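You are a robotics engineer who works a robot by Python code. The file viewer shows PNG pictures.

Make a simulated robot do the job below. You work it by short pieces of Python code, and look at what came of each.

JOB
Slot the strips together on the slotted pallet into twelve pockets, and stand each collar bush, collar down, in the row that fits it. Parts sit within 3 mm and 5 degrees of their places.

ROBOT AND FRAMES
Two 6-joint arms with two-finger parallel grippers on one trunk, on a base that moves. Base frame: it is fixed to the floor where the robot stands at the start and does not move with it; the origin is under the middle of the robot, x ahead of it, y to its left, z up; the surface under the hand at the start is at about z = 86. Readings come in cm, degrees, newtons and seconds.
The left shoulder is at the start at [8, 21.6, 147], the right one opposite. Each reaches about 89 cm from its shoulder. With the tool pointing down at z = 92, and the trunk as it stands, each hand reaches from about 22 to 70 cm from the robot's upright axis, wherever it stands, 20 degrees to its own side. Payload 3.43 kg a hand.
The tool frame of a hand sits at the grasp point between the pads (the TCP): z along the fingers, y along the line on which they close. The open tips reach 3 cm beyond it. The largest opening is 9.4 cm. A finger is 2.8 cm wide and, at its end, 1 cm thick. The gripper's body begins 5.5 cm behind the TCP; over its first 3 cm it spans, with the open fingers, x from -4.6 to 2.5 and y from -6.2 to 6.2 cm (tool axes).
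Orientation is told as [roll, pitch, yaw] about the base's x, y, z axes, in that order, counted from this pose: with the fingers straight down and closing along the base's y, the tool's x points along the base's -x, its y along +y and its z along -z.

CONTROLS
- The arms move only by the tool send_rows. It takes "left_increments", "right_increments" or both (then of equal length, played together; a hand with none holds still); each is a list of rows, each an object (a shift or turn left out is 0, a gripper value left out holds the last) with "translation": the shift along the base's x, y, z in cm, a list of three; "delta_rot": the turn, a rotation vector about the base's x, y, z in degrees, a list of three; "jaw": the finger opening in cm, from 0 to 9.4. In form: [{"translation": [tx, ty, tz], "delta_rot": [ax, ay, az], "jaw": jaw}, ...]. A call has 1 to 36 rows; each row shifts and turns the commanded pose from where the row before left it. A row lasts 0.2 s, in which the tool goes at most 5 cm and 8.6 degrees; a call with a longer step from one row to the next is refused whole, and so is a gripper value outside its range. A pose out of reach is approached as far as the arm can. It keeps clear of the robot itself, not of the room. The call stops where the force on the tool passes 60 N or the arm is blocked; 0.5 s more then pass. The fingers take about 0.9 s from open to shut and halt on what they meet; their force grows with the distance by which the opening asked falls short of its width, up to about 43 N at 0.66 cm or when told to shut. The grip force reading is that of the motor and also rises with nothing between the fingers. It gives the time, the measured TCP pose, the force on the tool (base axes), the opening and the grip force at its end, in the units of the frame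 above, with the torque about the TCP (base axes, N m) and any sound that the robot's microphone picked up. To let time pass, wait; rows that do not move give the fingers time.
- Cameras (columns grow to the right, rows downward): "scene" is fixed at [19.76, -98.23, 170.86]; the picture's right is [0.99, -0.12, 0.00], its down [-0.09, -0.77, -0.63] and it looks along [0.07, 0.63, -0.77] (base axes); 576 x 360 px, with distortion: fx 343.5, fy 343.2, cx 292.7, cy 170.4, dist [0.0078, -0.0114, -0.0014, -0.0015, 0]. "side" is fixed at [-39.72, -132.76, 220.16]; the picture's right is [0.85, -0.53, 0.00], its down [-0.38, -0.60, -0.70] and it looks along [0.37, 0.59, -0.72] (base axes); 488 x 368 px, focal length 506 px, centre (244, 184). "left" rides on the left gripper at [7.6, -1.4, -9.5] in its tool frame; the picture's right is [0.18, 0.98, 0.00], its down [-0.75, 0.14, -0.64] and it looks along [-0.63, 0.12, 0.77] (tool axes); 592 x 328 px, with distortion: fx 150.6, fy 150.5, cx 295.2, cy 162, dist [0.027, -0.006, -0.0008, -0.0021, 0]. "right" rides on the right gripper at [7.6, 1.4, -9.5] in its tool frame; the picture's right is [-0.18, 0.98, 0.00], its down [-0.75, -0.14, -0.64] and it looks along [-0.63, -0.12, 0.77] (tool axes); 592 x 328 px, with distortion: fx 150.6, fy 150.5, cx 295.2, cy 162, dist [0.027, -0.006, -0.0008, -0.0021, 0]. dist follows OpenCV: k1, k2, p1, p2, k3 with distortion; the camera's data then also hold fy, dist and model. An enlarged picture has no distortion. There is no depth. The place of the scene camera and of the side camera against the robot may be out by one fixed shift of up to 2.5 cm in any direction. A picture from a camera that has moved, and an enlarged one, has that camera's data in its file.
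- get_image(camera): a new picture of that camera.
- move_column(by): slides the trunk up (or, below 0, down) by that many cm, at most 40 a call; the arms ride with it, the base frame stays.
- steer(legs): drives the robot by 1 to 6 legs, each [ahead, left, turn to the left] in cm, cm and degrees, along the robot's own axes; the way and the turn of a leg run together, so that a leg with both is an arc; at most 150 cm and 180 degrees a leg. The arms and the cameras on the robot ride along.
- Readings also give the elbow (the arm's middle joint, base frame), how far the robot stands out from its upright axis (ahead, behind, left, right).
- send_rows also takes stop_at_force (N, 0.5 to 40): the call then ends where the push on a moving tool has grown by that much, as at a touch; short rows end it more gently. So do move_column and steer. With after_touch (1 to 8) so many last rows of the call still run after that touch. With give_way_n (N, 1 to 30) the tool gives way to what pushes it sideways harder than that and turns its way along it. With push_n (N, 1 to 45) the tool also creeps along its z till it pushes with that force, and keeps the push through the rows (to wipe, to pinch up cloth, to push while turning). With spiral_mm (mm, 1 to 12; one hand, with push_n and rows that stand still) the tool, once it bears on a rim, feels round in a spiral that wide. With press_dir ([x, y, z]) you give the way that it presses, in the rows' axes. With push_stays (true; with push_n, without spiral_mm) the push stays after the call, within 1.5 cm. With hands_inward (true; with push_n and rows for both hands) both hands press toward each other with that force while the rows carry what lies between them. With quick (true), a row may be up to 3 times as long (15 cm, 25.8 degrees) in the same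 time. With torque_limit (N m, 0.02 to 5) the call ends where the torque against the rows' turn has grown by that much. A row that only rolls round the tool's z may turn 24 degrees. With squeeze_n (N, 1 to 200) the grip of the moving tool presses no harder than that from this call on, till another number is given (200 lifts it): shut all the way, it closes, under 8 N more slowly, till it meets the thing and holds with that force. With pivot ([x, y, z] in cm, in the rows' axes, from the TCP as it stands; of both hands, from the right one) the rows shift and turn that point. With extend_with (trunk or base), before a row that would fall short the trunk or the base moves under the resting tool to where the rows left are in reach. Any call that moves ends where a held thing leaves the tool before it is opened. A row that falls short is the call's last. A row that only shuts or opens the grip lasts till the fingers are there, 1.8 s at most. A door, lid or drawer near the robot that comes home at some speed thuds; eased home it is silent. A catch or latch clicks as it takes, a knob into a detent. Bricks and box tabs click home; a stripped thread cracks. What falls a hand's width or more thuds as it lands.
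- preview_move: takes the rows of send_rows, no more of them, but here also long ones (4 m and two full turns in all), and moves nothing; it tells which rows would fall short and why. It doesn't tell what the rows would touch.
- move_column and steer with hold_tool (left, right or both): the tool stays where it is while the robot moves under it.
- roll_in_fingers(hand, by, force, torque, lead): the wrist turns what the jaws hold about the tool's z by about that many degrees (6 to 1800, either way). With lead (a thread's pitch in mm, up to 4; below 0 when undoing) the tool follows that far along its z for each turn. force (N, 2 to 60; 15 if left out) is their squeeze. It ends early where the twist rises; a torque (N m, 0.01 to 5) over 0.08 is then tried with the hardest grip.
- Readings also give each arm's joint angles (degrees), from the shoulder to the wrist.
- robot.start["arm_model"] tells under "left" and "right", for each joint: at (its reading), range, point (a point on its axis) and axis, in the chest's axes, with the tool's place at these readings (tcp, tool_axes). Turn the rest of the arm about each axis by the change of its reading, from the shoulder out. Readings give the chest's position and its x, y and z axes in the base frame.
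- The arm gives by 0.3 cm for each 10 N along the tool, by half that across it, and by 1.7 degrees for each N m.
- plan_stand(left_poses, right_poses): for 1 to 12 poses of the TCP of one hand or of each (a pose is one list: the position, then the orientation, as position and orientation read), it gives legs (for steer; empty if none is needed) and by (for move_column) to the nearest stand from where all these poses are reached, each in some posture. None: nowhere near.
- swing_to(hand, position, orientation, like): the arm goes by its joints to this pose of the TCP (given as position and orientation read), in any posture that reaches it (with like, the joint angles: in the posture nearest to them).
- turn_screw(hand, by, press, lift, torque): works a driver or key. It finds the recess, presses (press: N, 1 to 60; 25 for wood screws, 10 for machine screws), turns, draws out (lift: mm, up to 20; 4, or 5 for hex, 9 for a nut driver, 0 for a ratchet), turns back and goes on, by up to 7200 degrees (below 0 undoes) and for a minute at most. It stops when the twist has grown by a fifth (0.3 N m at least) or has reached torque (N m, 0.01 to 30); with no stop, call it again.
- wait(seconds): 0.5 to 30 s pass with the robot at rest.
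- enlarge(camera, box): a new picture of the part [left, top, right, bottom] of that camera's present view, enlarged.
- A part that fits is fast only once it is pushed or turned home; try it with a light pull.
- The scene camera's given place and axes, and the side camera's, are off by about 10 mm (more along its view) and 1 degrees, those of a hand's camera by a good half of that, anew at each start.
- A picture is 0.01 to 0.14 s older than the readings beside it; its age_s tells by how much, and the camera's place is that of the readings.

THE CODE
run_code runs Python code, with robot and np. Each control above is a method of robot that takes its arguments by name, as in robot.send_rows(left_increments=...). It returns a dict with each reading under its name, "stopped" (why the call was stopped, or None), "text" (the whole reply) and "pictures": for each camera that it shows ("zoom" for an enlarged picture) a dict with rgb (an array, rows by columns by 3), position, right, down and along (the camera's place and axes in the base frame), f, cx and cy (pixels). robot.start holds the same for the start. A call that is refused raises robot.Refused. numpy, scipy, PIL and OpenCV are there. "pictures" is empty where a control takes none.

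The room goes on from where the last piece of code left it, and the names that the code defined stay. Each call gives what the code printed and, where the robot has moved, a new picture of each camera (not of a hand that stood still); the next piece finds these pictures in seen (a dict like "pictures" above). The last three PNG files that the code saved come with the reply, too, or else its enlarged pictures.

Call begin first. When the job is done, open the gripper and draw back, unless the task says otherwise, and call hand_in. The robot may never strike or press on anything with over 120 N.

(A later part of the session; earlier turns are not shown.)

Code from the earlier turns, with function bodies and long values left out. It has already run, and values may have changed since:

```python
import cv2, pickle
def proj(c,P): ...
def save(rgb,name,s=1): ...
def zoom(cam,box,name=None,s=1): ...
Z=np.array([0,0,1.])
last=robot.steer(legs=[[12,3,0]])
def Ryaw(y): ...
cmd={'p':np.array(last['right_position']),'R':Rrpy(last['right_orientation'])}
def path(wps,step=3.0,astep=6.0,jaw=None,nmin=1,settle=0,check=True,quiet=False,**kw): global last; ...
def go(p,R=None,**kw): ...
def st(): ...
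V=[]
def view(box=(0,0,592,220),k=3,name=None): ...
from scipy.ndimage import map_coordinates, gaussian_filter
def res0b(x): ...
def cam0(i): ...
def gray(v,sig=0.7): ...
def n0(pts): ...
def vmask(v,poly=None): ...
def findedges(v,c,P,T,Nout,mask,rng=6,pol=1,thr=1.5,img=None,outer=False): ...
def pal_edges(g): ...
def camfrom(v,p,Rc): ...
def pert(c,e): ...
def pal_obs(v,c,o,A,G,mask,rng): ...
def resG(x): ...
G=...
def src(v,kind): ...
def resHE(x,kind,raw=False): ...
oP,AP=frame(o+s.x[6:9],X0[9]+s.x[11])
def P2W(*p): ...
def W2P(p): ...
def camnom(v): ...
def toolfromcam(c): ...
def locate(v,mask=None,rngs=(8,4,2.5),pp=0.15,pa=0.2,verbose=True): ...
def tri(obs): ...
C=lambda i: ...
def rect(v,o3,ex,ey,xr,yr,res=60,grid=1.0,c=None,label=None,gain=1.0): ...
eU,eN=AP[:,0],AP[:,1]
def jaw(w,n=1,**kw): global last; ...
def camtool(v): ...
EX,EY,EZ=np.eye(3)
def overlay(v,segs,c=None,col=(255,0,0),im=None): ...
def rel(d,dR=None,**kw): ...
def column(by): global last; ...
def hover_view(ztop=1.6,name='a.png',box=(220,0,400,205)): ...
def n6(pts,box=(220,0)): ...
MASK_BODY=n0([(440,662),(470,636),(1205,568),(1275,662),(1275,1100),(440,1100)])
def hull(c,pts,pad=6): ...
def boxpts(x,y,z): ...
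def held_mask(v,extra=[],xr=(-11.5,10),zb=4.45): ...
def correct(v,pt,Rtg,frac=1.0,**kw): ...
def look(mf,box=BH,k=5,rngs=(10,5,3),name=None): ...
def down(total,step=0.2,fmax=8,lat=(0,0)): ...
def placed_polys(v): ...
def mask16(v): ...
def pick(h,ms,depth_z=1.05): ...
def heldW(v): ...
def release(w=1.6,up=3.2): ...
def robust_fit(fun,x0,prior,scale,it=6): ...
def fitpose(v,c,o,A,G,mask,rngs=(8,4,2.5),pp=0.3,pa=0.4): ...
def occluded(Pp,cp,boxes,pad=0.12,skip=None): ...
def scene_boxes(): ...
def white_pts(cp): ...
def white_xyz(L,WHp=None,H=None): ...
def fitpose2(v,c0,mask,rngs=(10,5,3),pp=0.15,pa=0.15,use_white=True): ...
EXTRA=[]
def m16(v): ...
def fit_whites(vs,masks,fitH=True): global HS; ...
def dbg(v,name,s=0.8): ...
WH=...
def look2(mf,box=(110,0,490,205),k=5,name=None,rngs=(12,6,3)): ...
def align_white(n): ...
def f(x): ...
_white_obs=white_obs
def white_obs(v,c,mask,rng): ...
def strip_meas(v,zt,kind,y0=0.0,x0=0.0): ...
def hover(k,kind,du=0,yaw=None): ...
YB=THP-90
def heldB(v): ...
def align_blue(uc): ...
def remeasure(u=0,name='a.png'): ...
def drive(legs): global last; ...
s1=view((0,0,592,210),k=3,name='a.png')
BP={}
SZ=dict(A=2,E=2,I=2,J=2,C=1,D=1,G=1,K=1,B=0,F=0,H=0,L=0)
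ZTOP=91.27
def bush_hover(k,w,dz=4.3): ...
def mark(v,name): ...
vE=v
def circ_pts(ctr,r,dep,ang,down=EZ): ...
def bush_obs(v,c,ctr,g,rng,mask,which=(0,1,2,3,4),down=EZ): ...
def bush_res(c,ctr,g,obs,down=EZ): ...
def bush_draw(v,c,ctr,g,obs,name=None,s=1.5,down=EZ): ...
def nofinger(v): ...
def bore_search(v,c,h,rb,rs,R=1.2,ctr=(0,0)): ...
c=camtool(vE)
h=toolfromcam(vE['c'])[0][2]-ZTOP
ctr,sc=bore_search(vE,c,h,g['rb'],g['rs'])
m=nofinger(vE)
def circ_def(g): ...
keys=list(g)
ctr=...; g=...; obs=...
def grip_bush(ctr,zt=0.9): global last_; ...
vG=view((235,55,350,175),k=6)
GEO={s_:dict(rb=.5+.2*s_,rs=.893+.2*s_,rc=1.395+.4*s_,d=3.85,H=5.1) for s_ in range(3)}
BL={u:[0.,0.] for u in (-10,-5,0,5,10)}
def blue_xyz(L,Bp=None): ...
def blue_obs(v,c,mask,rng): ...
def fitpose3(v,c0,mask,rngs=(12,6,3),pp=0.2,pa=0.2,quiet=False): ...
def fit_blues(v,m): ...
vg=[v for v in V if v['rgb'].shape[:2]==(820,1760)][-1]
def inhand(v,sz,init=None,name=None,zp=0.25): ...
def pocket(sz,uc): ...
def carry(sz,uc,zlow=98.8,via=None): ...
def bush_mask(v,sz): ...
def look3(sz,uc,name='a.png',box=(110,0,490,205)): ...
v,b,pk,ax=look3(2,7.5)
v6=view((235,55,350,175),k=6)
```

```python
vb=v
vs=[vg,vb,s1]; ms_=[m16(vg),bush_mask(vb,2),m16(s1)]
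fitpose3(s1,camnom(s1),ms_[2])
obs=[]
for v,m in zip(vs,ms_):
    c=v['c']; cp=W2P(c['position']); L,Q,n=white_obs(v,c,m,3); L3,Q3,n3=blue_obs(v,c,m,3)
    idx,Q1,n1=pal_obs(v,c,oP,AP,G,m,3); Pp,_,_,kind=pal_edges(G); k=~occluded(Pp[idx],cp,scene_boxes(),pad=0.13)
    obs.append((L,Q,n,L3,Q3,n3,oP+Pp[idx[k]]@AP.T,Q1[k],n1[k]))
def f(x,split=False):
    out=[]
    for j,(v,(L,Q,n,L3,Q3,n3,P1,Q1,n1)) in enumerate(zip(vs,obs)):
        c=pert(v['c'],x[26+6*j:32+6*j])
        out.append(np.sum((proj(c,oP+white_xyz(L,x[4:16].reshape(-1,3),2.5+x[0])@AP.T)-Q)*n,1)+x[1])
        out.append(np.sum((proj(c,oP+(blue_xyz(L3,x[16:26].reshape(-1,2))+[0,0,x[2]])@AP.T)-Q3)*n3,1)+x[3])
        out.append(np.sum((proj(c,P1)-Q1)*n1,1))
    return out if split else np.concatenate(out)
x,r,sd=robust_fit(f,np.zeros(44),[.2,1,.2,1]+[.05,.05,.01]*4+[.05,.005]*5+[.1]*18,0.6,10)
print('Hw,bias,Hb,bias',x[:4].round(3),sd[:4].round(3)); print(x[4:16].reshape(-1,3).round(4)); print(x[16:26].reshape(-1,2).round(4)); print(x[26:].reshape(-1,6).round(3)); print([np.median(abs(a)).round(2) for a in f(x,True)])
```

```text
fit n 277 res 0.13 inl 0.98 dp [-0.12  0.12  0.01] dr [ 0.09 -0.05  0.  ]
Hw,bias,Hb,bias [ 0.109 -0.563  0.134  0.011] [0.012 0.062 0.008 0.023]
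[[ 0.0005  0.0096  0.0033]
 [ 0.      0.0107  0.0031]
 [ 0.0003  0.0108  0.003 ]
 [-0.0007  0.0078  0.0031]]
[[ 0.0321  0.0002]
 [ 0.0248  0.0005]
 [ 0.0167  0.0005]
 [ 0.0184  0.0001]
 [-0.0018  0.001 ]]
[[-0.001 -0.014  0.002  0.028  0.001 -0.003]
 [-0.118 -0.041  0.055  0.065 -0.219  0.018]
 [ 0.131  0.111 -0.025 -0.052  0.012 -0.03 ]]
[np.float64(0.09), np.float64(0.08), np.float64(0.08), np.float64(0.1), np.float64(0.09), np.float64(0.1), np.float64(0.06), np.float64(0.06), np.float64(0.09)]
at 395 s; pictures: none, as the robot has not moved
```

```python
HS=2.61
for k,p in zip(WH,x[4:16].reshape(-1,3)): WH[k]=list(p)
for k,p in zip(BL,x[16:26].reshape(-1,2)): BL[k]=list(p)
def white_obs(v,c,mask,rng):
    L,Q,n=_white_obs(v,c,mask,rng); return L,Q+0.08*n,n
_blue_xyz=blue_xyz
def blue_xyz(L,Bp=None): return _blue_xyz(L,Bp)+[0,0,0.13]
def inhand(v,sz,init=None,name=None,zp=0.25):
    c=camtool(v); g=GEO[sz]; m=nofinger(v)
    ctr=bore_search(v,c,0.85,g['rb'],g['rs'],R=0.6)[0] if init is None else init[0].copy()
    c0=ctr.copy(); x=np.zeros(4); sc=v['f']/903.6
    dn=lambda t:np.array([t,0,1.])
    for rng in (10,5,3):
        obs=bush_obs(v,c,c0+x[:3],g,max(2.5,rng*sc),m,down=dn(x[3]))
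        f=lambda x:np.r_[bush_res(c,c0+x[:3],g,obs,dn(x[3])),(c0[1]+x[1]-0.015)*20]
        x,r,sd=robust_fit(f,x,[.3,.3,zp,.006],rng/4)
    ctr=c0+x[:3]; bot=ctr+5.0*dn(x[3])
    print('in hand top',ctr.round(3),'tilt',np.degrees(x[3]).round(2),'bottom',bot.round(3),'res',np.median(abs(r)).round(2),[len(o[1]) for o in obs])
    if name: bush_draw(v,c,ctr,g,obs,name,1.2/sc,dn(x[3]))
    v['ih_ok']=np.median(abs(r))<0.9 and len(r)>50 and abs(ctr[1])<0.12
    return ctr,bot
def evalb(v,sz,uc):
    fitpose3(v,camnom(v),bush_mask(v,sz))
    top,bot=inhand(v,sz); p,R=toolfromcam(v['c']); b=W2P(p+R@bot); pk=pocket(sz,uc); ax=(R@(bot-top)/5)@AP
    print('bottom',b.round(2),'pocket',pk.round(2),'err',(b[:2]-pk).round(3),'axis',ax[:2].round(4))
    return b,pk,ax
def look3(sz,uc,name='a.png',box=(150,0,450,200)):
    v=view(box,k=5); b,pk,ax=evalb(v,sz,uc)
    if name: dbg(v,name)
    return v,b,pk,ax
b,pk,ax=evalb(vb,2,7.5)
rel([*(pk-b[:2]),2.95-b[2]],step=0.4,settle=3)
v,b,pk,ax=look3(2,7.5)
zoom('scene',[345,110,405,160],'b.png',2)
```

```text
fit n 187 res 0.08 inl 1.0 dp [-0.09 -0.01  0.18] dr [0.2  0.16 0.06]
in hand top [-0.178  0.005  0.799] tilt 0.58 bottom [-0.128  0.005  5.799] res 0.43 [24, 18, 12, 20, 22]
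bottom [ 7.8  10.27  3.61] pocket [ 7.51 10.13] err [0.291 0.14 ] axis [-0.0007 -0.0118]
t 396.2 stop None un [27.06 55.3  97.08] cmd [27.02 55.39 97.11] ori [-0.2, -0.1, -50.1] Fun [ 0.1 -0.2 -2.5] Tun [-0.02 -0.03  0.  ] w 2.53 g 22.4
fit n 153 res 0.08 inl 1.0 dp [0.06 0.08 0.06] dr [0.21 0.14 0.06]
in hand top [-0.17   0.006  0.788] tilt 0.57 bottom [-0.12   0.006  5.788] res 0.31 [24, 17, 8, 19, 25]
bottom [ 7.5  10.11  2.96] pocket [ 7.51 10.13] err [-0.011 -0.024] axis [-0.0011 -0.0119]
at 396 s; pictures: scene, right, side, a.png, b.png
```

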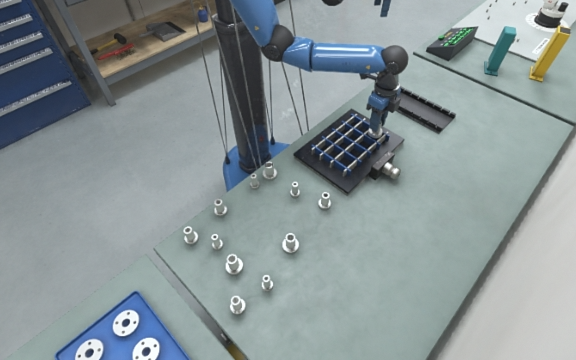

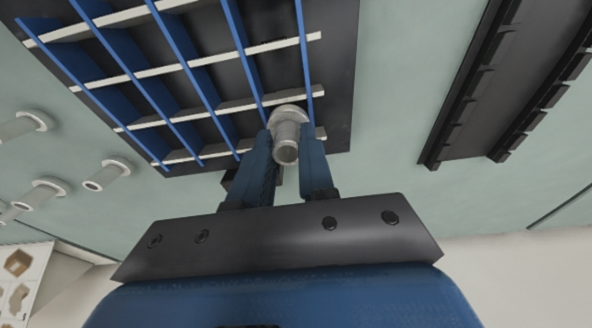

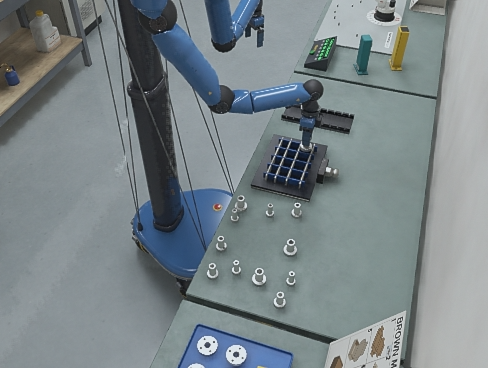

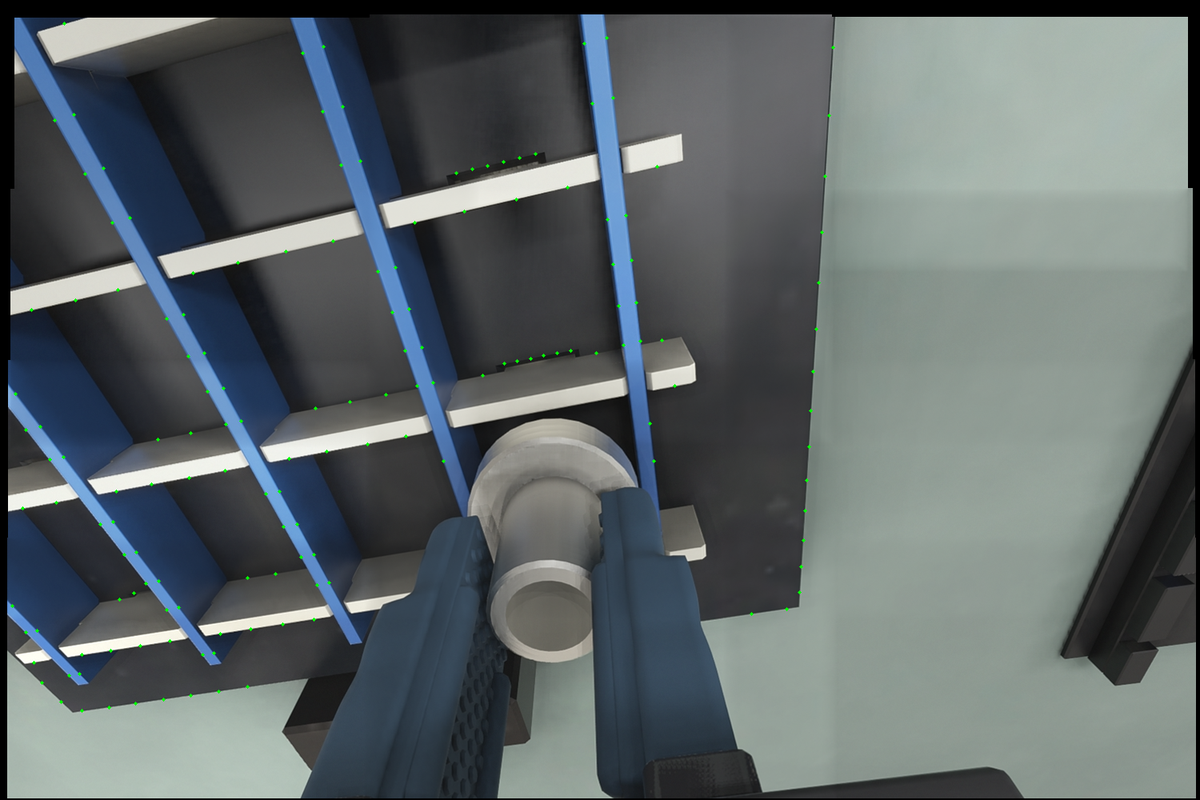

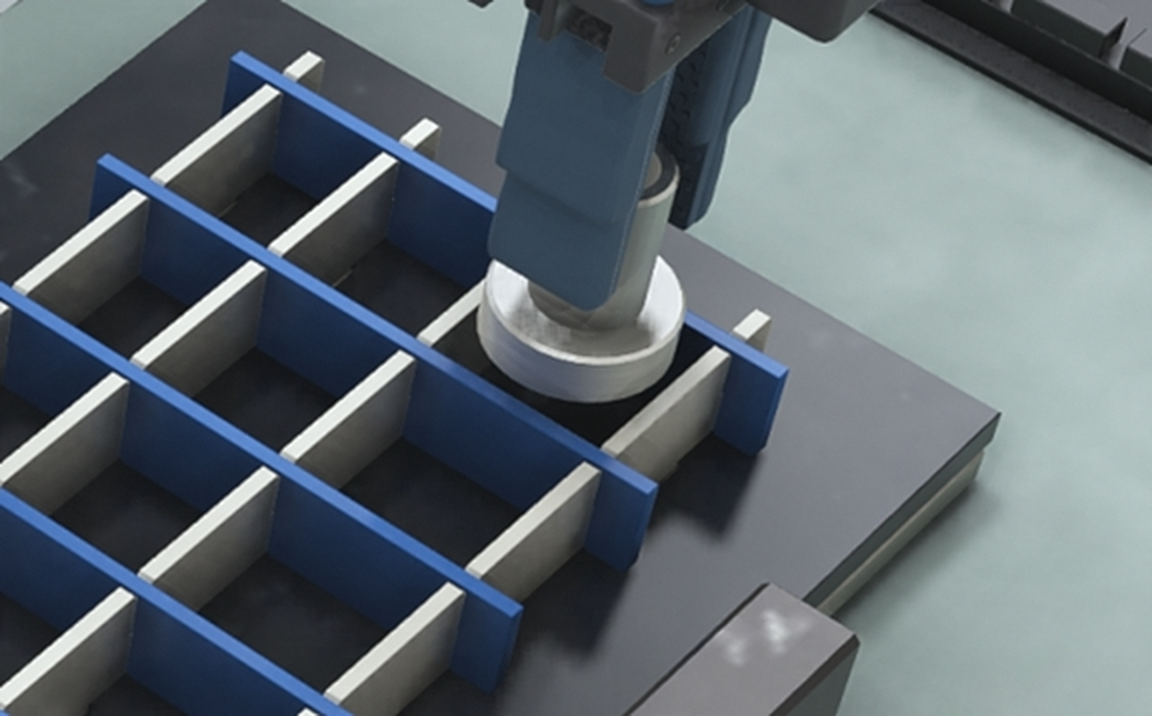

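```python
def Fm():
    return np.array(last.get('right_mean force',last['right_ft_force']),float)
def lower(b,lat=(0,0),verbose=True):
    F0=Fm(); z=b[2]; first=True; log=[]
    steps=[0.3,0.3,0.6,0.6,0.6]+[0.2]*8
    for d in steps:
        if z-d<0.25 and d>0.2: d=0.2
        rel([lat[0]*first,lat[1]*first,-d],step=0.15,settle=3,stop_at_force=7,quiet=True); first=False; z-=d
        F=(Fm()-F0)@AP; log.append((round(float(z),2),F.round(1).tolist()))
        if last['stopped'] or F[2]>3.2: break
        if np.hypot(*F[:2])>2.2: rel([F[0]*0.02,F[1]*0.02,0],quiet=True)
        if z<-0.7: break
    if verbose: print(log)
    st(); return z
lower(b)
v,b,pk,ax=look3(2,7.5)
zoom('scene',[345,110,405,160],'b.png',2)
```

```text
[(2.66, [-0.1, 0.4, -0.0]), (2.36, [-0.2, 0.1, 0.1]), (1.76, [-0.2, 0.0, -0.2]), (1.16, [-0.3, 0.4, 0.3]), (0.56, [-0.2, 0.3, 0.3]), (0.36, [-0.5, 0.1, -0.2]), (0.16, [-0.3, 0.3, -0.1]), (-0.04, [-0.2, 0.5, 0.3]), (-0.24, [-1.1, -0.2, 5.0])]
t 408.2 stop None un [27.19 55.46 94.36] cmd [27.02 55.39 93.91] ori [-0.1, -0.2, -50.1] Fun [-0.7 -0.1  2. ] Tun [0.03 0.03 0.01] w 2.53 g 21.8
fit n 124 res 0.11 inl 1.0 dp [-0.01 -0.05 -0.05] dr [0.27 0.08 0.06]
in hand top [-0.153  0.013  0.766] tilt 0.11 bottom [-0.143  0.013  5.766] res 0.2 [24, 17, 8, 21, 3]
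bottom [ 7.57 10.16  0.14] pocket [ 7.51 10.13] err [0.061 0.029] axis [-0.0004 -0.0031]
at 408 s; pictures: scene, right, side, a.png, b.png
```

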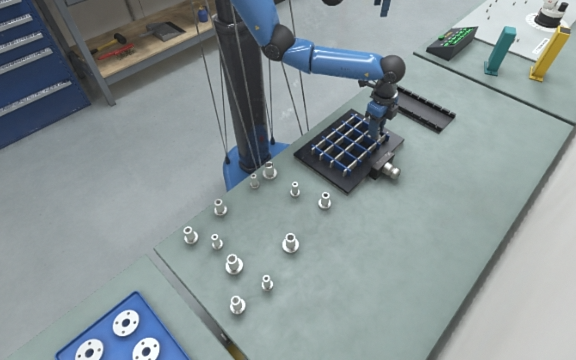

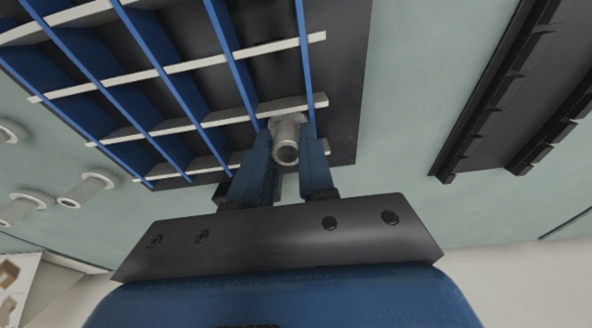

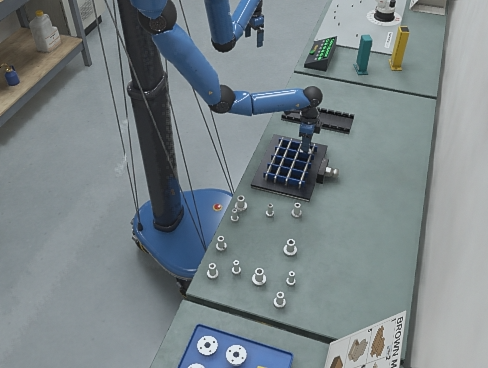

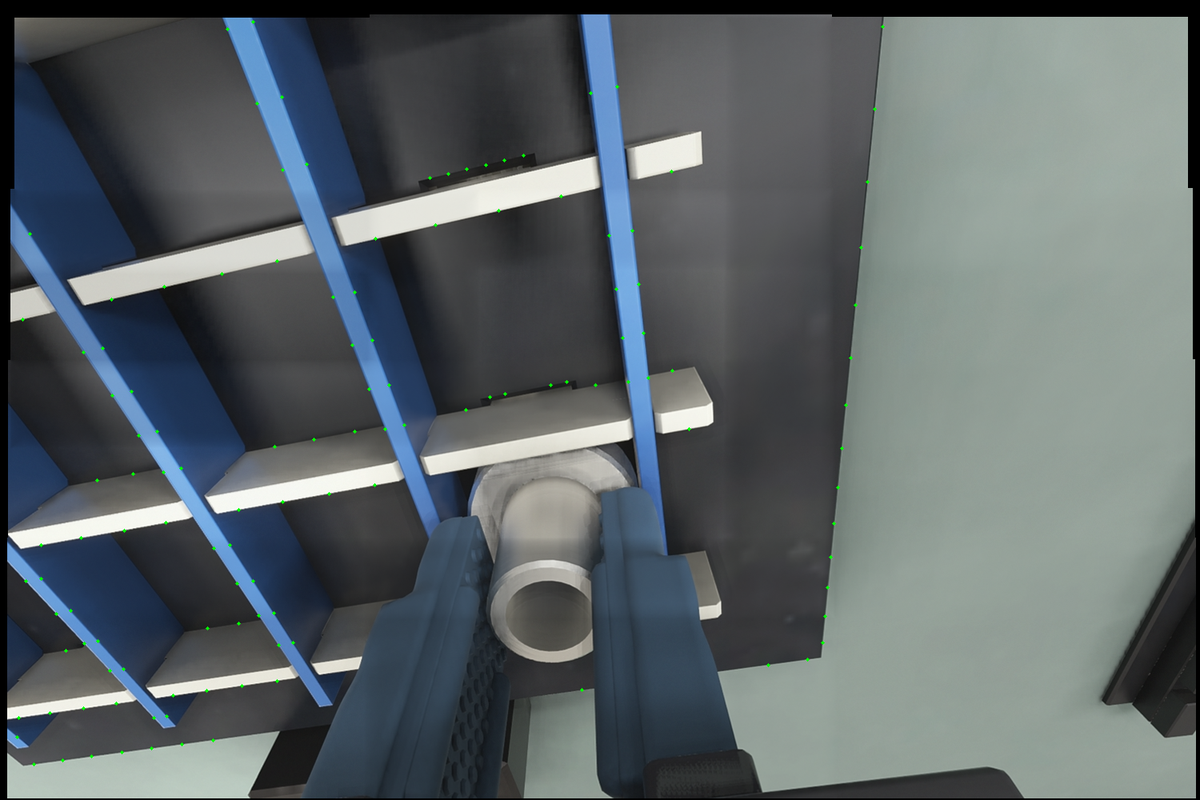

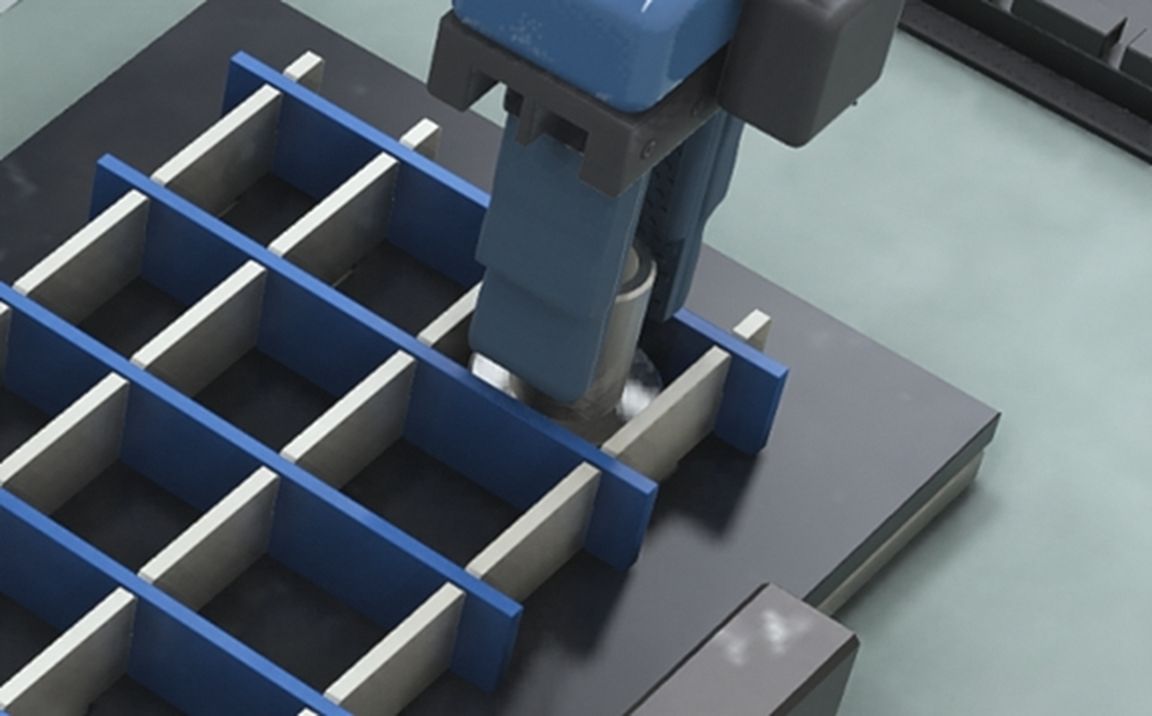

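```python
DONE={}
def let_go(k,sz,uc):
    F=Fm(); go(cmd['p']+F*np.array([0.015,0.015,0.03]),settle=1,quiet=True)
    jaw(2*GEO[sz]['rs']+0.8,2); rel([0,0,3.2],step=0.8,stop_at_force=5,quiet=True); assert not last['stopped']
    pk=pocket(sz,uc); r=GEO[sz]['rs']; EXTRA.append(((pk[0]-r,pk[0]+r),(pk[1]-r,pk[1]+r),(0,5.2))); r=GEO[sz]['rc']
    EXTRA.append(((pk[0]-r*.9,pk[0]+r*.9),(pk[1]-r*.9,pk[1]+r*.9),(0,1.3))); DONE[k]=(sz,uc); BP.pop(k)
    rel([0,0,2.2],step=1.5)
def bush_hover(k,dz=4.3):
    sz=SZ[k]; w=2*GEO[sz]['rs']+1.7
    p=BP[k].copy(); p[2]=ZTOP+dz; q=cmd['p'].copy(); wps=[]
    if W2P(q)[0]>-16: wps.append((P2W(-17,max(W2P(q)[1],3),W2P(q)[2]),Ryaw(YB)))
    wps.append((np.r_[p[:2],ZTOP+6.5],Ryaw(YB)))
    path(wps,step=2.5,jaw=w,quiet=True)
    go(p,step=1,settle=3)
    v=view((235,55,350,175),k=6); v['c']=camnom(v); c=camtool(v); g=GEO[sz]
    h=toolfromcam(v['c'])[0][2]-ZTOP; c0,sc=bore_search(v,c,h,g['rb'],g['rs']); x=np.zeros(3); m=nofinger(v)
    for rng in (10,5,3):
        obs=bush_obs(v,c,c0+x,g,rng,m)
        x,r,sd=robust_fit(lambda x:bush_res(c,c0+x,g,obs),x,[.3,.3,.3],rng/4)
    ctr=c0+x; ok=np.median(abs(r))<0.8 and len(r)>70 and abs(x[2])<0.45
    print(k,'hover ctr',ctr.round(3),'h',round(h,2),'score',round(float(sc)),'res',np.median(abs(r)).round(2),[len(o[1]) for o in obs],ok)
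    bush_draw(v,c,ctr,g,obs,'h.png',1.0)
    return ctr,ok
def fetch(k,uc):
    sz=SZ[k]; ctr,ok=bush_hover(k); assert ok,'bush not confirmed'
    grip_bush(ctr,0.95); assert abs(last['right_width']-2*GEO[sz]['rs'])<0.3,'width'
    carry(sz,uc)
    v,b,pk,ax=look3(sz,uc,None); assert v['ok'] and v['ih_ok']
    for i in range(3):
        assert np.hypot(*(pk-b[:2]))<1.0
        rel([*(pk-b[:2]),3.1-b[2]],step=0.4,settle=3,stop_at_force=5,quiet=True)
        v,b,pk,ax=look3(sz,uc); assert v['ok'] and v['ih_ok']
        if abs(pk-b[:2]).max()<0.07: break
    return v,b,pk,ax
let_go('E',2,7.5)
v,b,pk,ax=fetch('J',2.5)
zoom('scene',[335,110,405,165],'b.png',2)
```

```text
t 410.1 stop None un [27.19 55.48 94.34] cmd [27.01 55.38 93.99] ori [-0.2, -0.1, -50.1] Fun [ 0.4 -1.1 -0.4] Tun [-0.01  0.    0.01] w 3.44 g 0.2
t 412.7 stop None un [27.13 55.2  99.55] cmd [27.01 55.38 99.39] ori [-0.2, -0.1, -50.1] Fun [ 0.8  0.4 -0.5] Tun [ 0.01 -0.04 -0.01] w 3.44 g 0.0
t 418.2 stop None un [-18.43  60.75  95.71] cmd [-18.59  60.83  95.57] ori [-0.2, -0.1, -50.1] Fun [-0.1 -0.8  0.1] Tun [-0.04  0.    0.  ] w 4.31 g 0.1
J hover ctr [-0.146 -0.246  4.359] h 4.44 score 51 res 0.25 [27, 28, 28, 25, 28] True
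t 420.8 stop None un [-18.89  60.88  92.28] cmd [-18.83  60.97  92.16] ori [-0.2, -0.1, -50.1] Fun [ 0.4 -0.2 -0.6] Tun [-0.02 -0.01 -0.01] w 4.31 g 0.0
t 422.4 stop None un [-18.89  60.88  92.33] cmd [-18.83  60.97  92.16] ori [-0.2, -0.1, -50.1] Fun [ 0.8 -0.6  0.7] Tun [0.   0.03 0.02] w 2.52 g 23.8
t 429.8 stop None un [22.18 55.3  97.94] cmd [22.27 55.37 97.77] ori [-0.1, 0.0, -50.0] Fun [ 0.1  0.2 -2.6] Tun [0.02 0.01 0.  ] w 2.52 g 23.5
fit n 186 res 0.09 inl 1.0 dp [ 0.16  0.   -0.05] dr [ 0.11  0.01 -0.04]
in hand top [0.08  0.01  1.012] tilt 0.49 bottom [0.123 0.01  6.012] res 0.41 [20, 17, 15, 24, 28]
bottom [2.69 9.91 3.5 ] pocket [ 2.52 10.12] err [ 0.17  -0.209] axis [-0.0016 -0.0104]
fit n 182 res 0.08 inl 1.0 dp [-0.01 -0.02 -0.  ] dr [ 0.11  0.01 -0.04]
in hand top [0.083 0.011 1.009] tilt 0.47 bottom [0.124 0.011 6.009] res 0.41 [20, 17, 14, 25, 27]
bottom [ 2.47 10.09  3.06] pocket [ 2.52 10.12] err [-0.044 -0.032] axis [-0.0016 -0.0101]
at 431 s; pictures: scene, right, side, h.png, a.png, b.png
```

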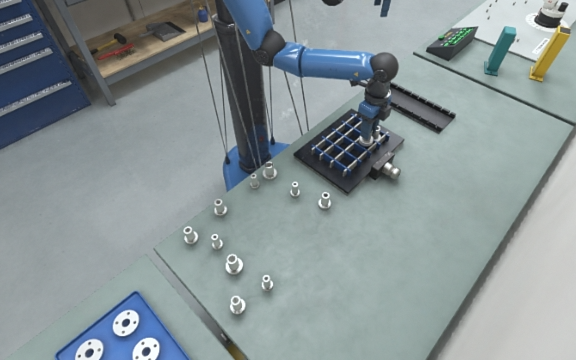

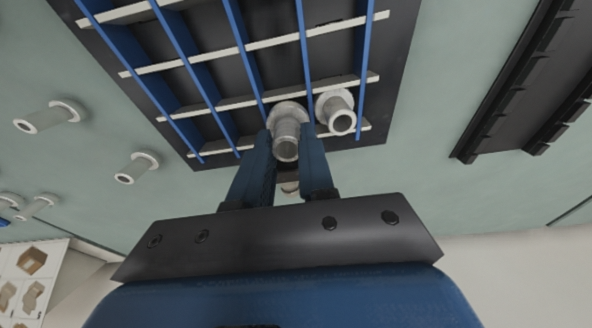

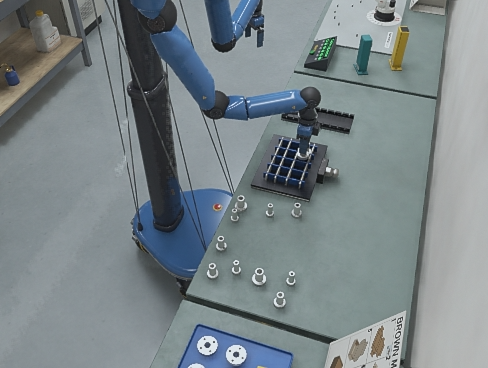

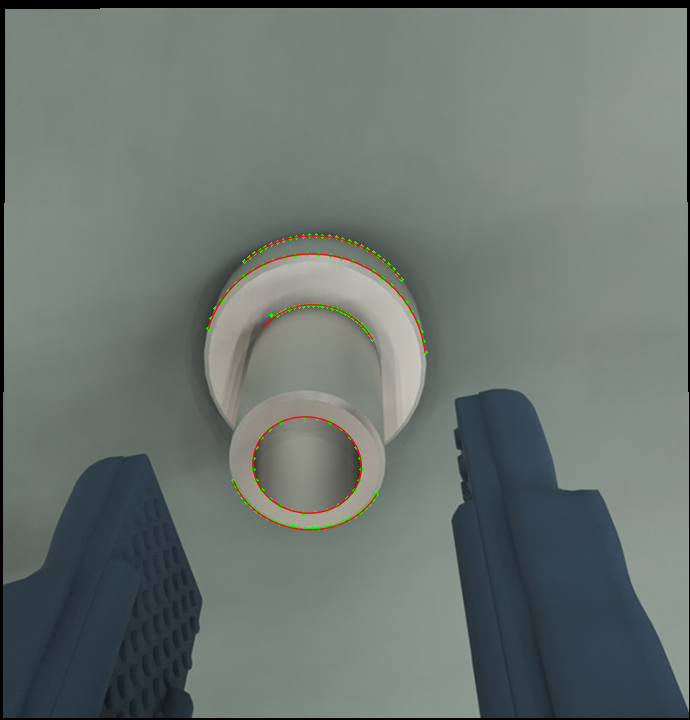

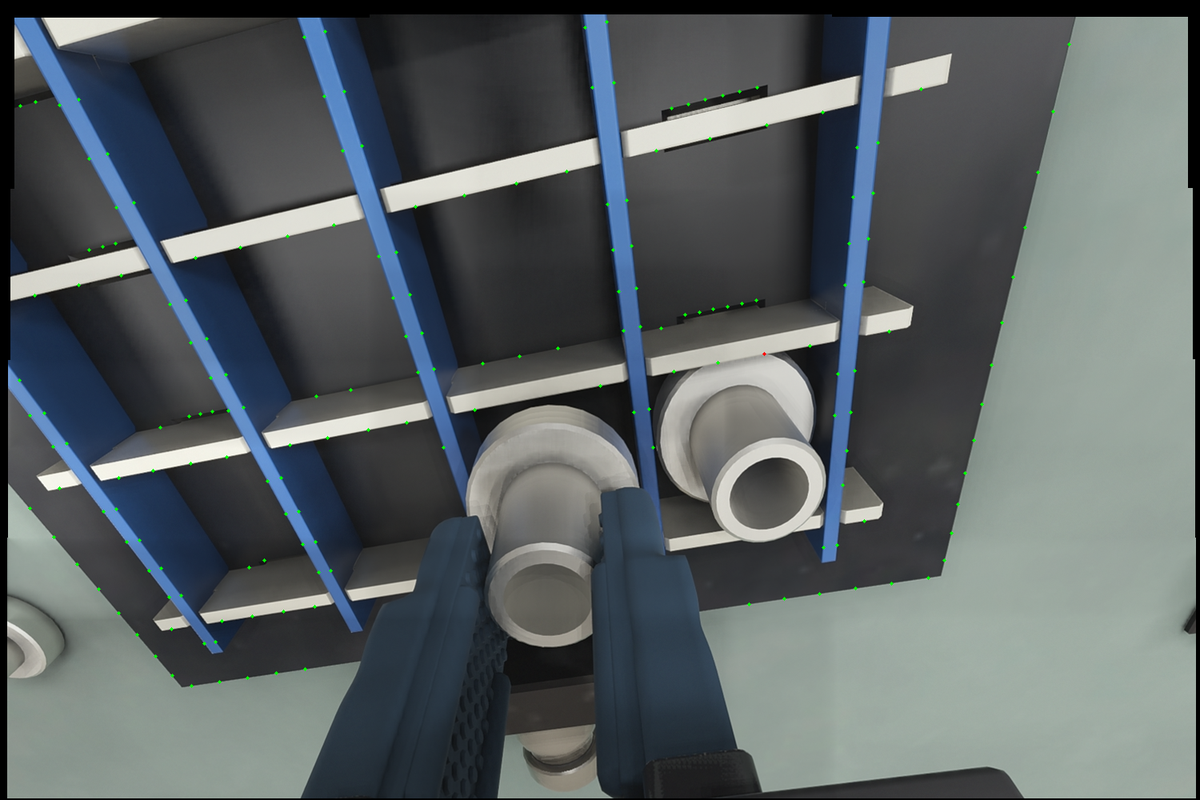

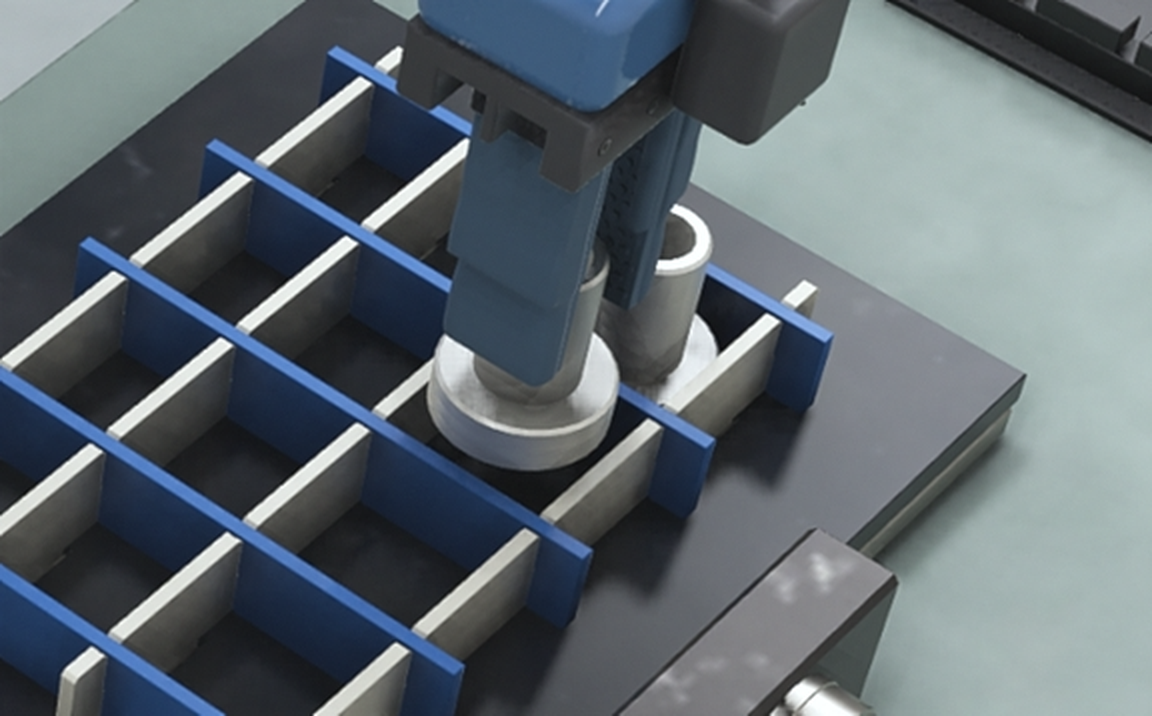

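```python
def place(k,uc,b,pk):
    sz=SZ[k]; F0=Fm(); z=b[2]; log=[]; lat=(pk-b[:2])*0.8
    for d in [0.3,0.35,0.6,0.6,z-1.85-0.75]:
        rel([lat[0],lat[1],-d],step=0.15,settle=3,stop_at_force=7,quiet=True); lat=(0,0); z-=d
        F=(Fm()-F0)@AP; log.append((round(float(z),2),F.round(1).tolist()))
        if last['stopped'] or F[2]>3.2: print(log); raise RuntimeError('early contact')
        if np.hypot(*F[:2])>2.2: rel([F[0]*0.02,F[1]*0.02,0],quiet=True)
    v,b,pk,ax=look3(sz,uc,None); z=b[2]; lat=(pk-b[:2])*0.8 if (v['ok'] and v['ih_ok']) else (0,0)
    touched=False
    for d in [0.3]+[0.17]*8:
        rel([lat[0],lat[1],-d],step=0.15,settle=3,stop_at_force=8,quiet=True); lat=(0,0); z-=d
        F=(Fm()-F0)@AP; log.append((round(float(z),2),F.round(1).tolist()))
        if last['stopped'] or F[2]>3.0: touched=True; break
    print(log)
    v,b,pk,ax=look3(sz,uc,None)
    assert touched and b[2]<0.35 and abs(pk-b[:2]).max()<0.17 and abs(ax[:2]).max()<0.035,'not seated as expected'
    let_go(k,sz,uc)
place('J',2.5,b,pk)
v,b,pk,ax=fetch('A',-2.5)
zoom('scene',[325,110,405,170],'b.png',2)
```

```text
fit n 158 res 0.16 inl 0.93 dp [0.04 0.07 0.05] dr [ 0.11  0.03 -0.04]
in hand top [0.093 0.015 1.001] tilt 0.12 bottom [0.103 0.015 6.001] res 0.36 [22, 18, 10, 23, 17]
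bottom [ 2.59 10.14  0.8 ] pocket [ 2.52 10.12] err [0.066 0.023] axis [-0.0013 -0.0039]
[(2.76, [0.1, -0.3, -0.1]), (2.41, [-0.6, -0.4, -0.3]), (1.81, [-0.3, -0.7, -0.2]), (1.21, [0.1, -0.5, 0.2]), (0.75, [-0.0, -0.1, -0.1]), (0.5, [-0.5, -0.3, 0.2]), (0.33, [0.3, -0.3, -0.2]), (0.16, [0.3, -0.3, 0.4]), (-0.01, [-1.3, -1.1, 4.3])]
fit n 153 res 0.16 inl 0.92 dp [0.02 0.06 0.08] dr [ 0.09  0.06 -0.03]
in hand top [0.086 0.01  1.012] tilt 0.17 bottom [0.101 0.01  6.012] res 0.28 [22, 17, 5, 23, 6]
bottom [ 2.48 10.15  0.13] pocket [ 2.52 10.12] err [-0.04   0.036] axis [-0.0007 -0.0046]
t 445.1 stop None un [22.11 55.47 94.41] cmd [22.06 55.57 94.32] ori [-0.1, 0.0, -50.0] Fun [0.6 0.1 0.1] Tun [ 0.02 -0.01  0.01] w 3.43 g 0.1
t 447.6 stop None un [22.18 55.51 99.96] cmd [22.06 55.57 99.72] ori [-0.1, -0.1, -50.0] Fun [-0.5 -0.5  0.7] Tun [ 0.04  0.03 -0.02] w 3.43 g 0.1
t 452.4 stop None un [-5.27 39.54 95.57] cmd [-5.29 39.73 95.57] ori [-0.1, -0.1, -50.0] Fun [ 0.6 -0.3  0.6] Tun [-0.01 -0.02 -0.02] w 4.35 g 0.1
A hover ctr [-0.192  0.026  4.236] h 4.3 score 38 res 0.31 [27, 28, 28, 13, 28] True
t 455.0 stop None un [-4.98 39.84 92.34] cmd [-5.27 39.92 92.28] ori [-0.1, -0.1, -50.0] Fun [-0.6  0.1  0.4] Tun [-0.02  0.01  0.  ] w 4.35 g 0.0
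t 456.6 stop None un [-5.07 39.67 92.34] cmd [-5.27 39.92 92.28] ori [0.0, -0.1, -50.0] Fun [-0.5 -0.   1.2] Tun [ 0.01  0.02 -0.01] w 2.54 g 25.0
t 463.0 stop None un [17.34 55.26 97.94] cmd [17.27 55.25 97.77] ori [0.0, -0.1, -49.9] Fun [ 0.3 -0.9 -1.5] Tun [ 0.08 -0.03  0.03] w 2.54 g 25.2
fit n 189 res 0.16 inl 0.93 dp [-0.   -0.06  0.07] dr [ 0.15 -0.02 -0.14]
in hand top [-0.022  0.008  1.071] tilt 0.58 bottom [0.029 0.008 6.071] res 0.44 [23, 18, 15, 23, 26]
bottom [-2.33 10.    3.56] pocket [-2.48 10.1 ] err [ 0.15  -0.107] axis [-0.0004 -0.011 ]
fit n 185 res 0.17 inl 0.92 dp [-0.05  0.06 -0.05] dr [ 0.16 -0.03 -0.14]
in hand top [-0.018  0.009  1.066] tilt 0.58 bottom [0.032 0.009 6.066] res 0.39 [23, 17, 11, 21, 24]
bottom [-2.39 10.09  3.08] pocket [-2.48 10.1 ] err [ 0.087 -0.011] axis [-0.0006 -0.011 ]
fit n 185 res 0.17 inl 0.93 dp [ 0.03  0.05 -0.06] dr [ 0.17 -0.03 -0.14]
in hand top [-0.018  0.009  1.066] tilt 0.57 bottom [0.033 0.009 6.066] res 0.37 [23, 17, 13, 19, 25]
bottom [-2.46 10.05  3.07] pocket [-2.48 10.1 ] err [ 0.019 -0.055] axis [-0.0006 -0.0112]
at 465 s; pictures: scene, right, side, h.png, a.png, b.png
```

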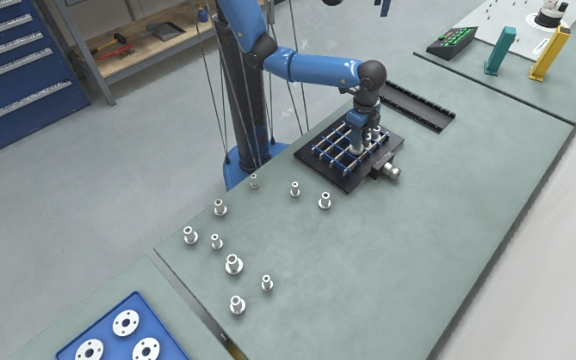

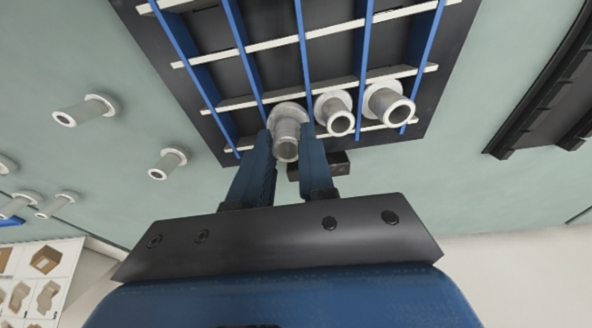

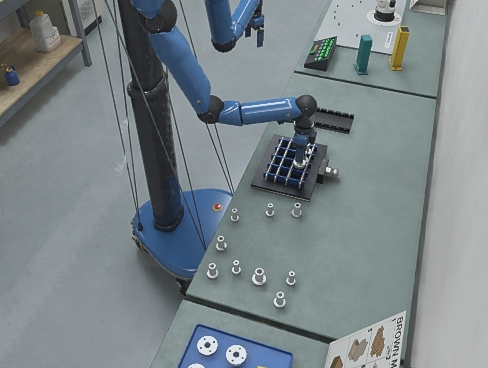

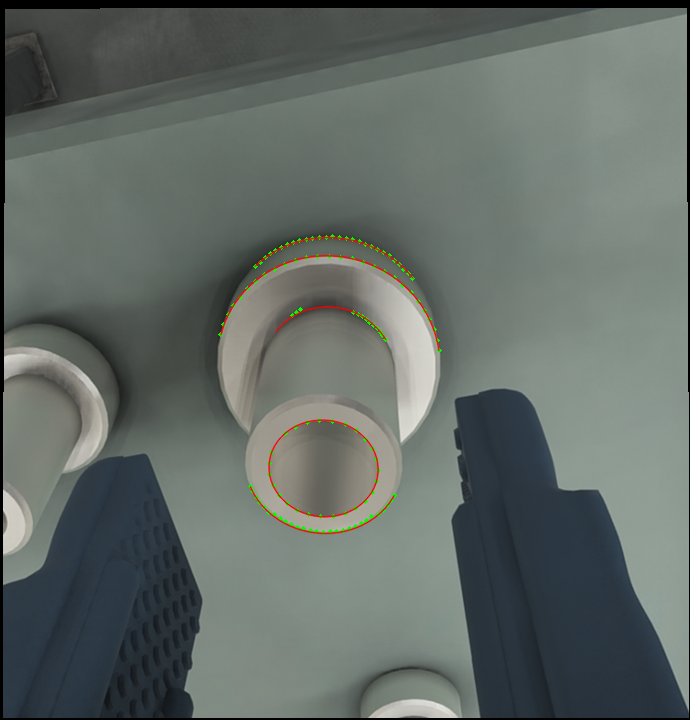

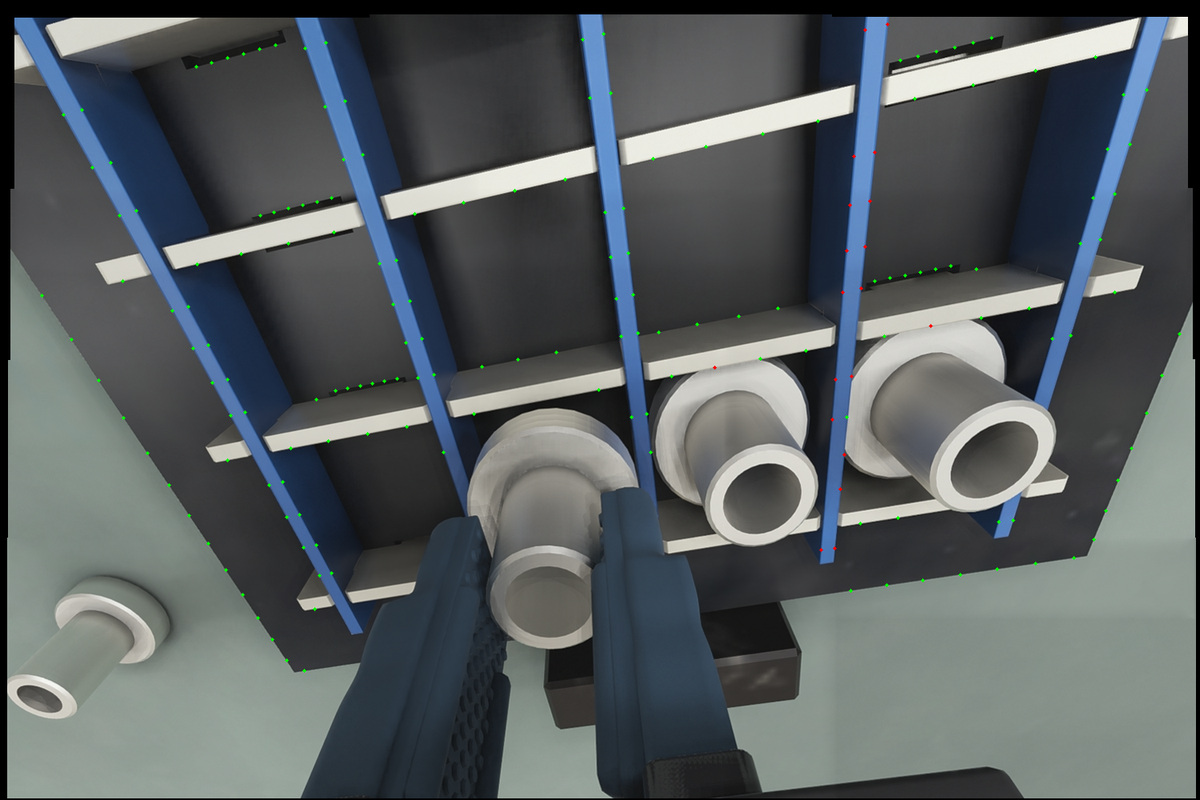

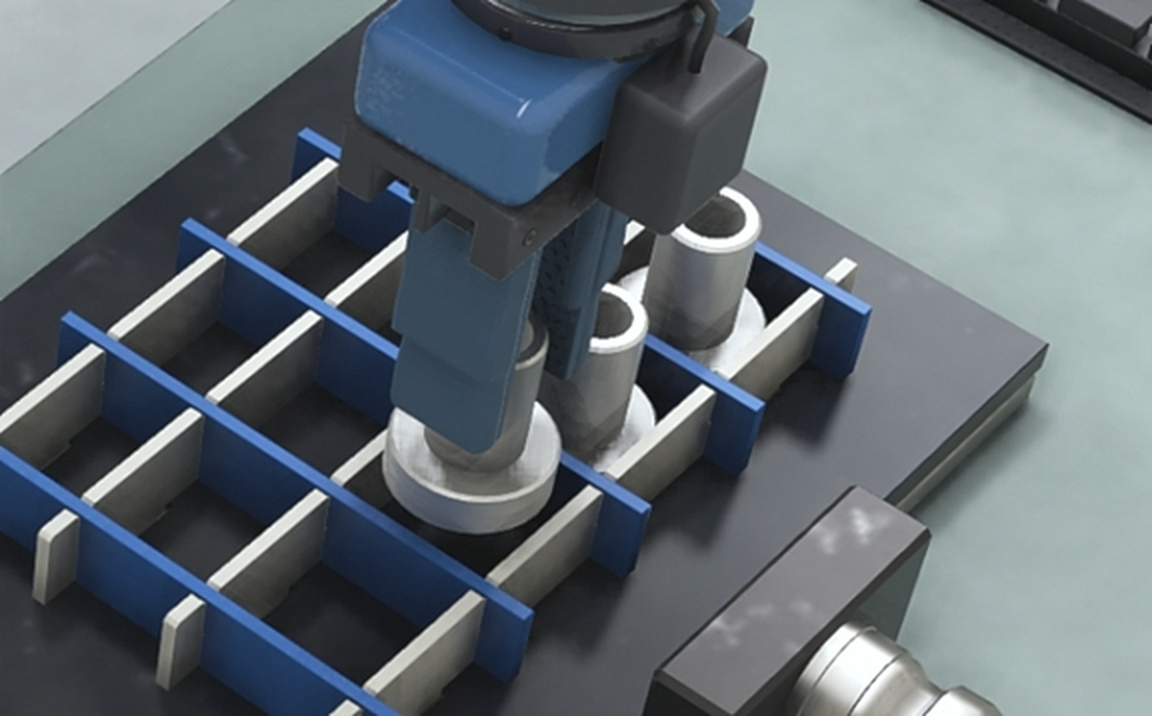

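```python
place('A',-2.5,b,pk)
v,b,pk,ax=fetch('G',7.5)
zoom('scene',[325,105,405,170],'b.png',2)
```

```text
fit n 149 res 0.3 inl 0.93 dp [0.02 0.   0.07] dr [ 0.06 -0.03 -0.16]
in hand top [0.003 0.016 1.04 ] tilt 0.14 bottom [0.015 0.016 6.04 ] res 0.2 [23, 15, 10, 14, 16]
bottom [-2.5  10.19  0.64] pocket [-2.48 10.1 ] err [-0.02   0.088] axis [-0.0005 -0.0018]
[(2.77, [0.0, 0.3, 0.6]), (2.42, [-0.2, 0.4, 0.2]), (1.82, [-0.0, 0.1, 0.1]), (1.22, [-0.0, 0.3, -0.2]), (0.75, [-0.2, 0.2, 0.5]), (0.34, [-0.0, 0.2, 0.2]), (0.17, [-0.2, -0.1, -0.4]), (0.0, [0.6, 0.6, 2.4]), (-0.17, [0.2, 0.7, 9.8])]
fit n 148 res 0.39 inl 0.95 dp [ 0.04 -0.02 -0.11] dr [-0.    0.02 -0.09]
in hand top [-0.005  0.013  1.052] tilt 0.21 bottom [0.013 0.013 6.052] res 0.17 [24, 15, 10, 23, 3]
bottom [-2.49 10.1   0.13] pocket [-2.48 10.1 ] err [-0.008 -0.004] axis [ 0.0004 -0.0018]
t 479.7 stop None un [17.15 55.26 94.63] cmd [17.04 55.34 94.42] ori [-0.1, 0.0, -49.9] Fun [-0.2  0.4  0.2] Tun [0.   0.03 0.04] w 3.41 g 0.1
t 482.4 stop None un [17.28 55.3  99.78] cmd [17.04 55.34 99.82] ori [-0.1, 0.0, -49.9] Fun [0.3 0.3 0.2] Tun [-0.04  0.    0.01] w 3.41 g 0.2
t 485.8 stop None un [-2.45 58.98 95.67] cmd [-2.45 59.05 95.57] ori [-0.1, 0.0, -49.9] Fun [-0.5 -0.7  0.2] Tun [-0.    0.05 -0.02] w 3.94 g 0.1
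G hover ctr [-0.134 -0.104  4.329] h 4.4 score 74 res 0.31 [28, 28, 28, 21, 28] True
t 488.2 stop None un [-2.39 59.12 92.35] cmd [-2.55 59.18 92.19] ori [-0.1, 0.0, -49.9] Fun [-1.1  0.6  0.5] Tun [-0.02 -0.02 -0.02] w 3.94 g 0.1
t 489.8 stop None un [-2.39 59.12 92.37] cmd [-2.55 59.18 92.19] ori [-0.1, 0.1, -49.9] Fun [-0.3  0.2  0.7] Tun [ 0.02  0.01 -0.02] w 2.11 g 23.5
t 496.7 stop None un [27.49 50.84 97.82] cmd [27.35 50.89 97.77] ori [-0.1, 0.0, -49.9] Fun [ 0.2  0.3 -2.2] Tun [ 0.01 -0.   -0.01] w 2.11 g 23.9
fit n 182 res 0.21 inl 0.98 dp [-0.1  -0.04 -0.07] dr [ 0.08  0.11 -0.18]
in hand top [-0.018  0.002  0.993] tilt 0.58 bottom [0.032 0.002 5.993] res 0.4 [23, 5, 14, 16, 26]
bottom [7.64 5.39 3.38] pocket [7.51 5.53] err [ 0.136 -0.145] axis [ 0.0002 -0.0116]
fit n 181 res 0.19 inl 0.99 dp [-0.02 -0.02  0.02] dr [ 0.1   0.1  -0.18]
in hand top [-0.008  0.006  0.979] tilt 0.53 bottom [0.038 0.006 5.979] res 0.43 [23, 6, 16, 17, 28]
bottom [7.52 5.55 3.25] pocket [7.51 5.53] err [0.014 0.016] axis [ 0.     -0.0109]
at 498 s; pictures: scene, right, side, h.png, a.png, b.png
```

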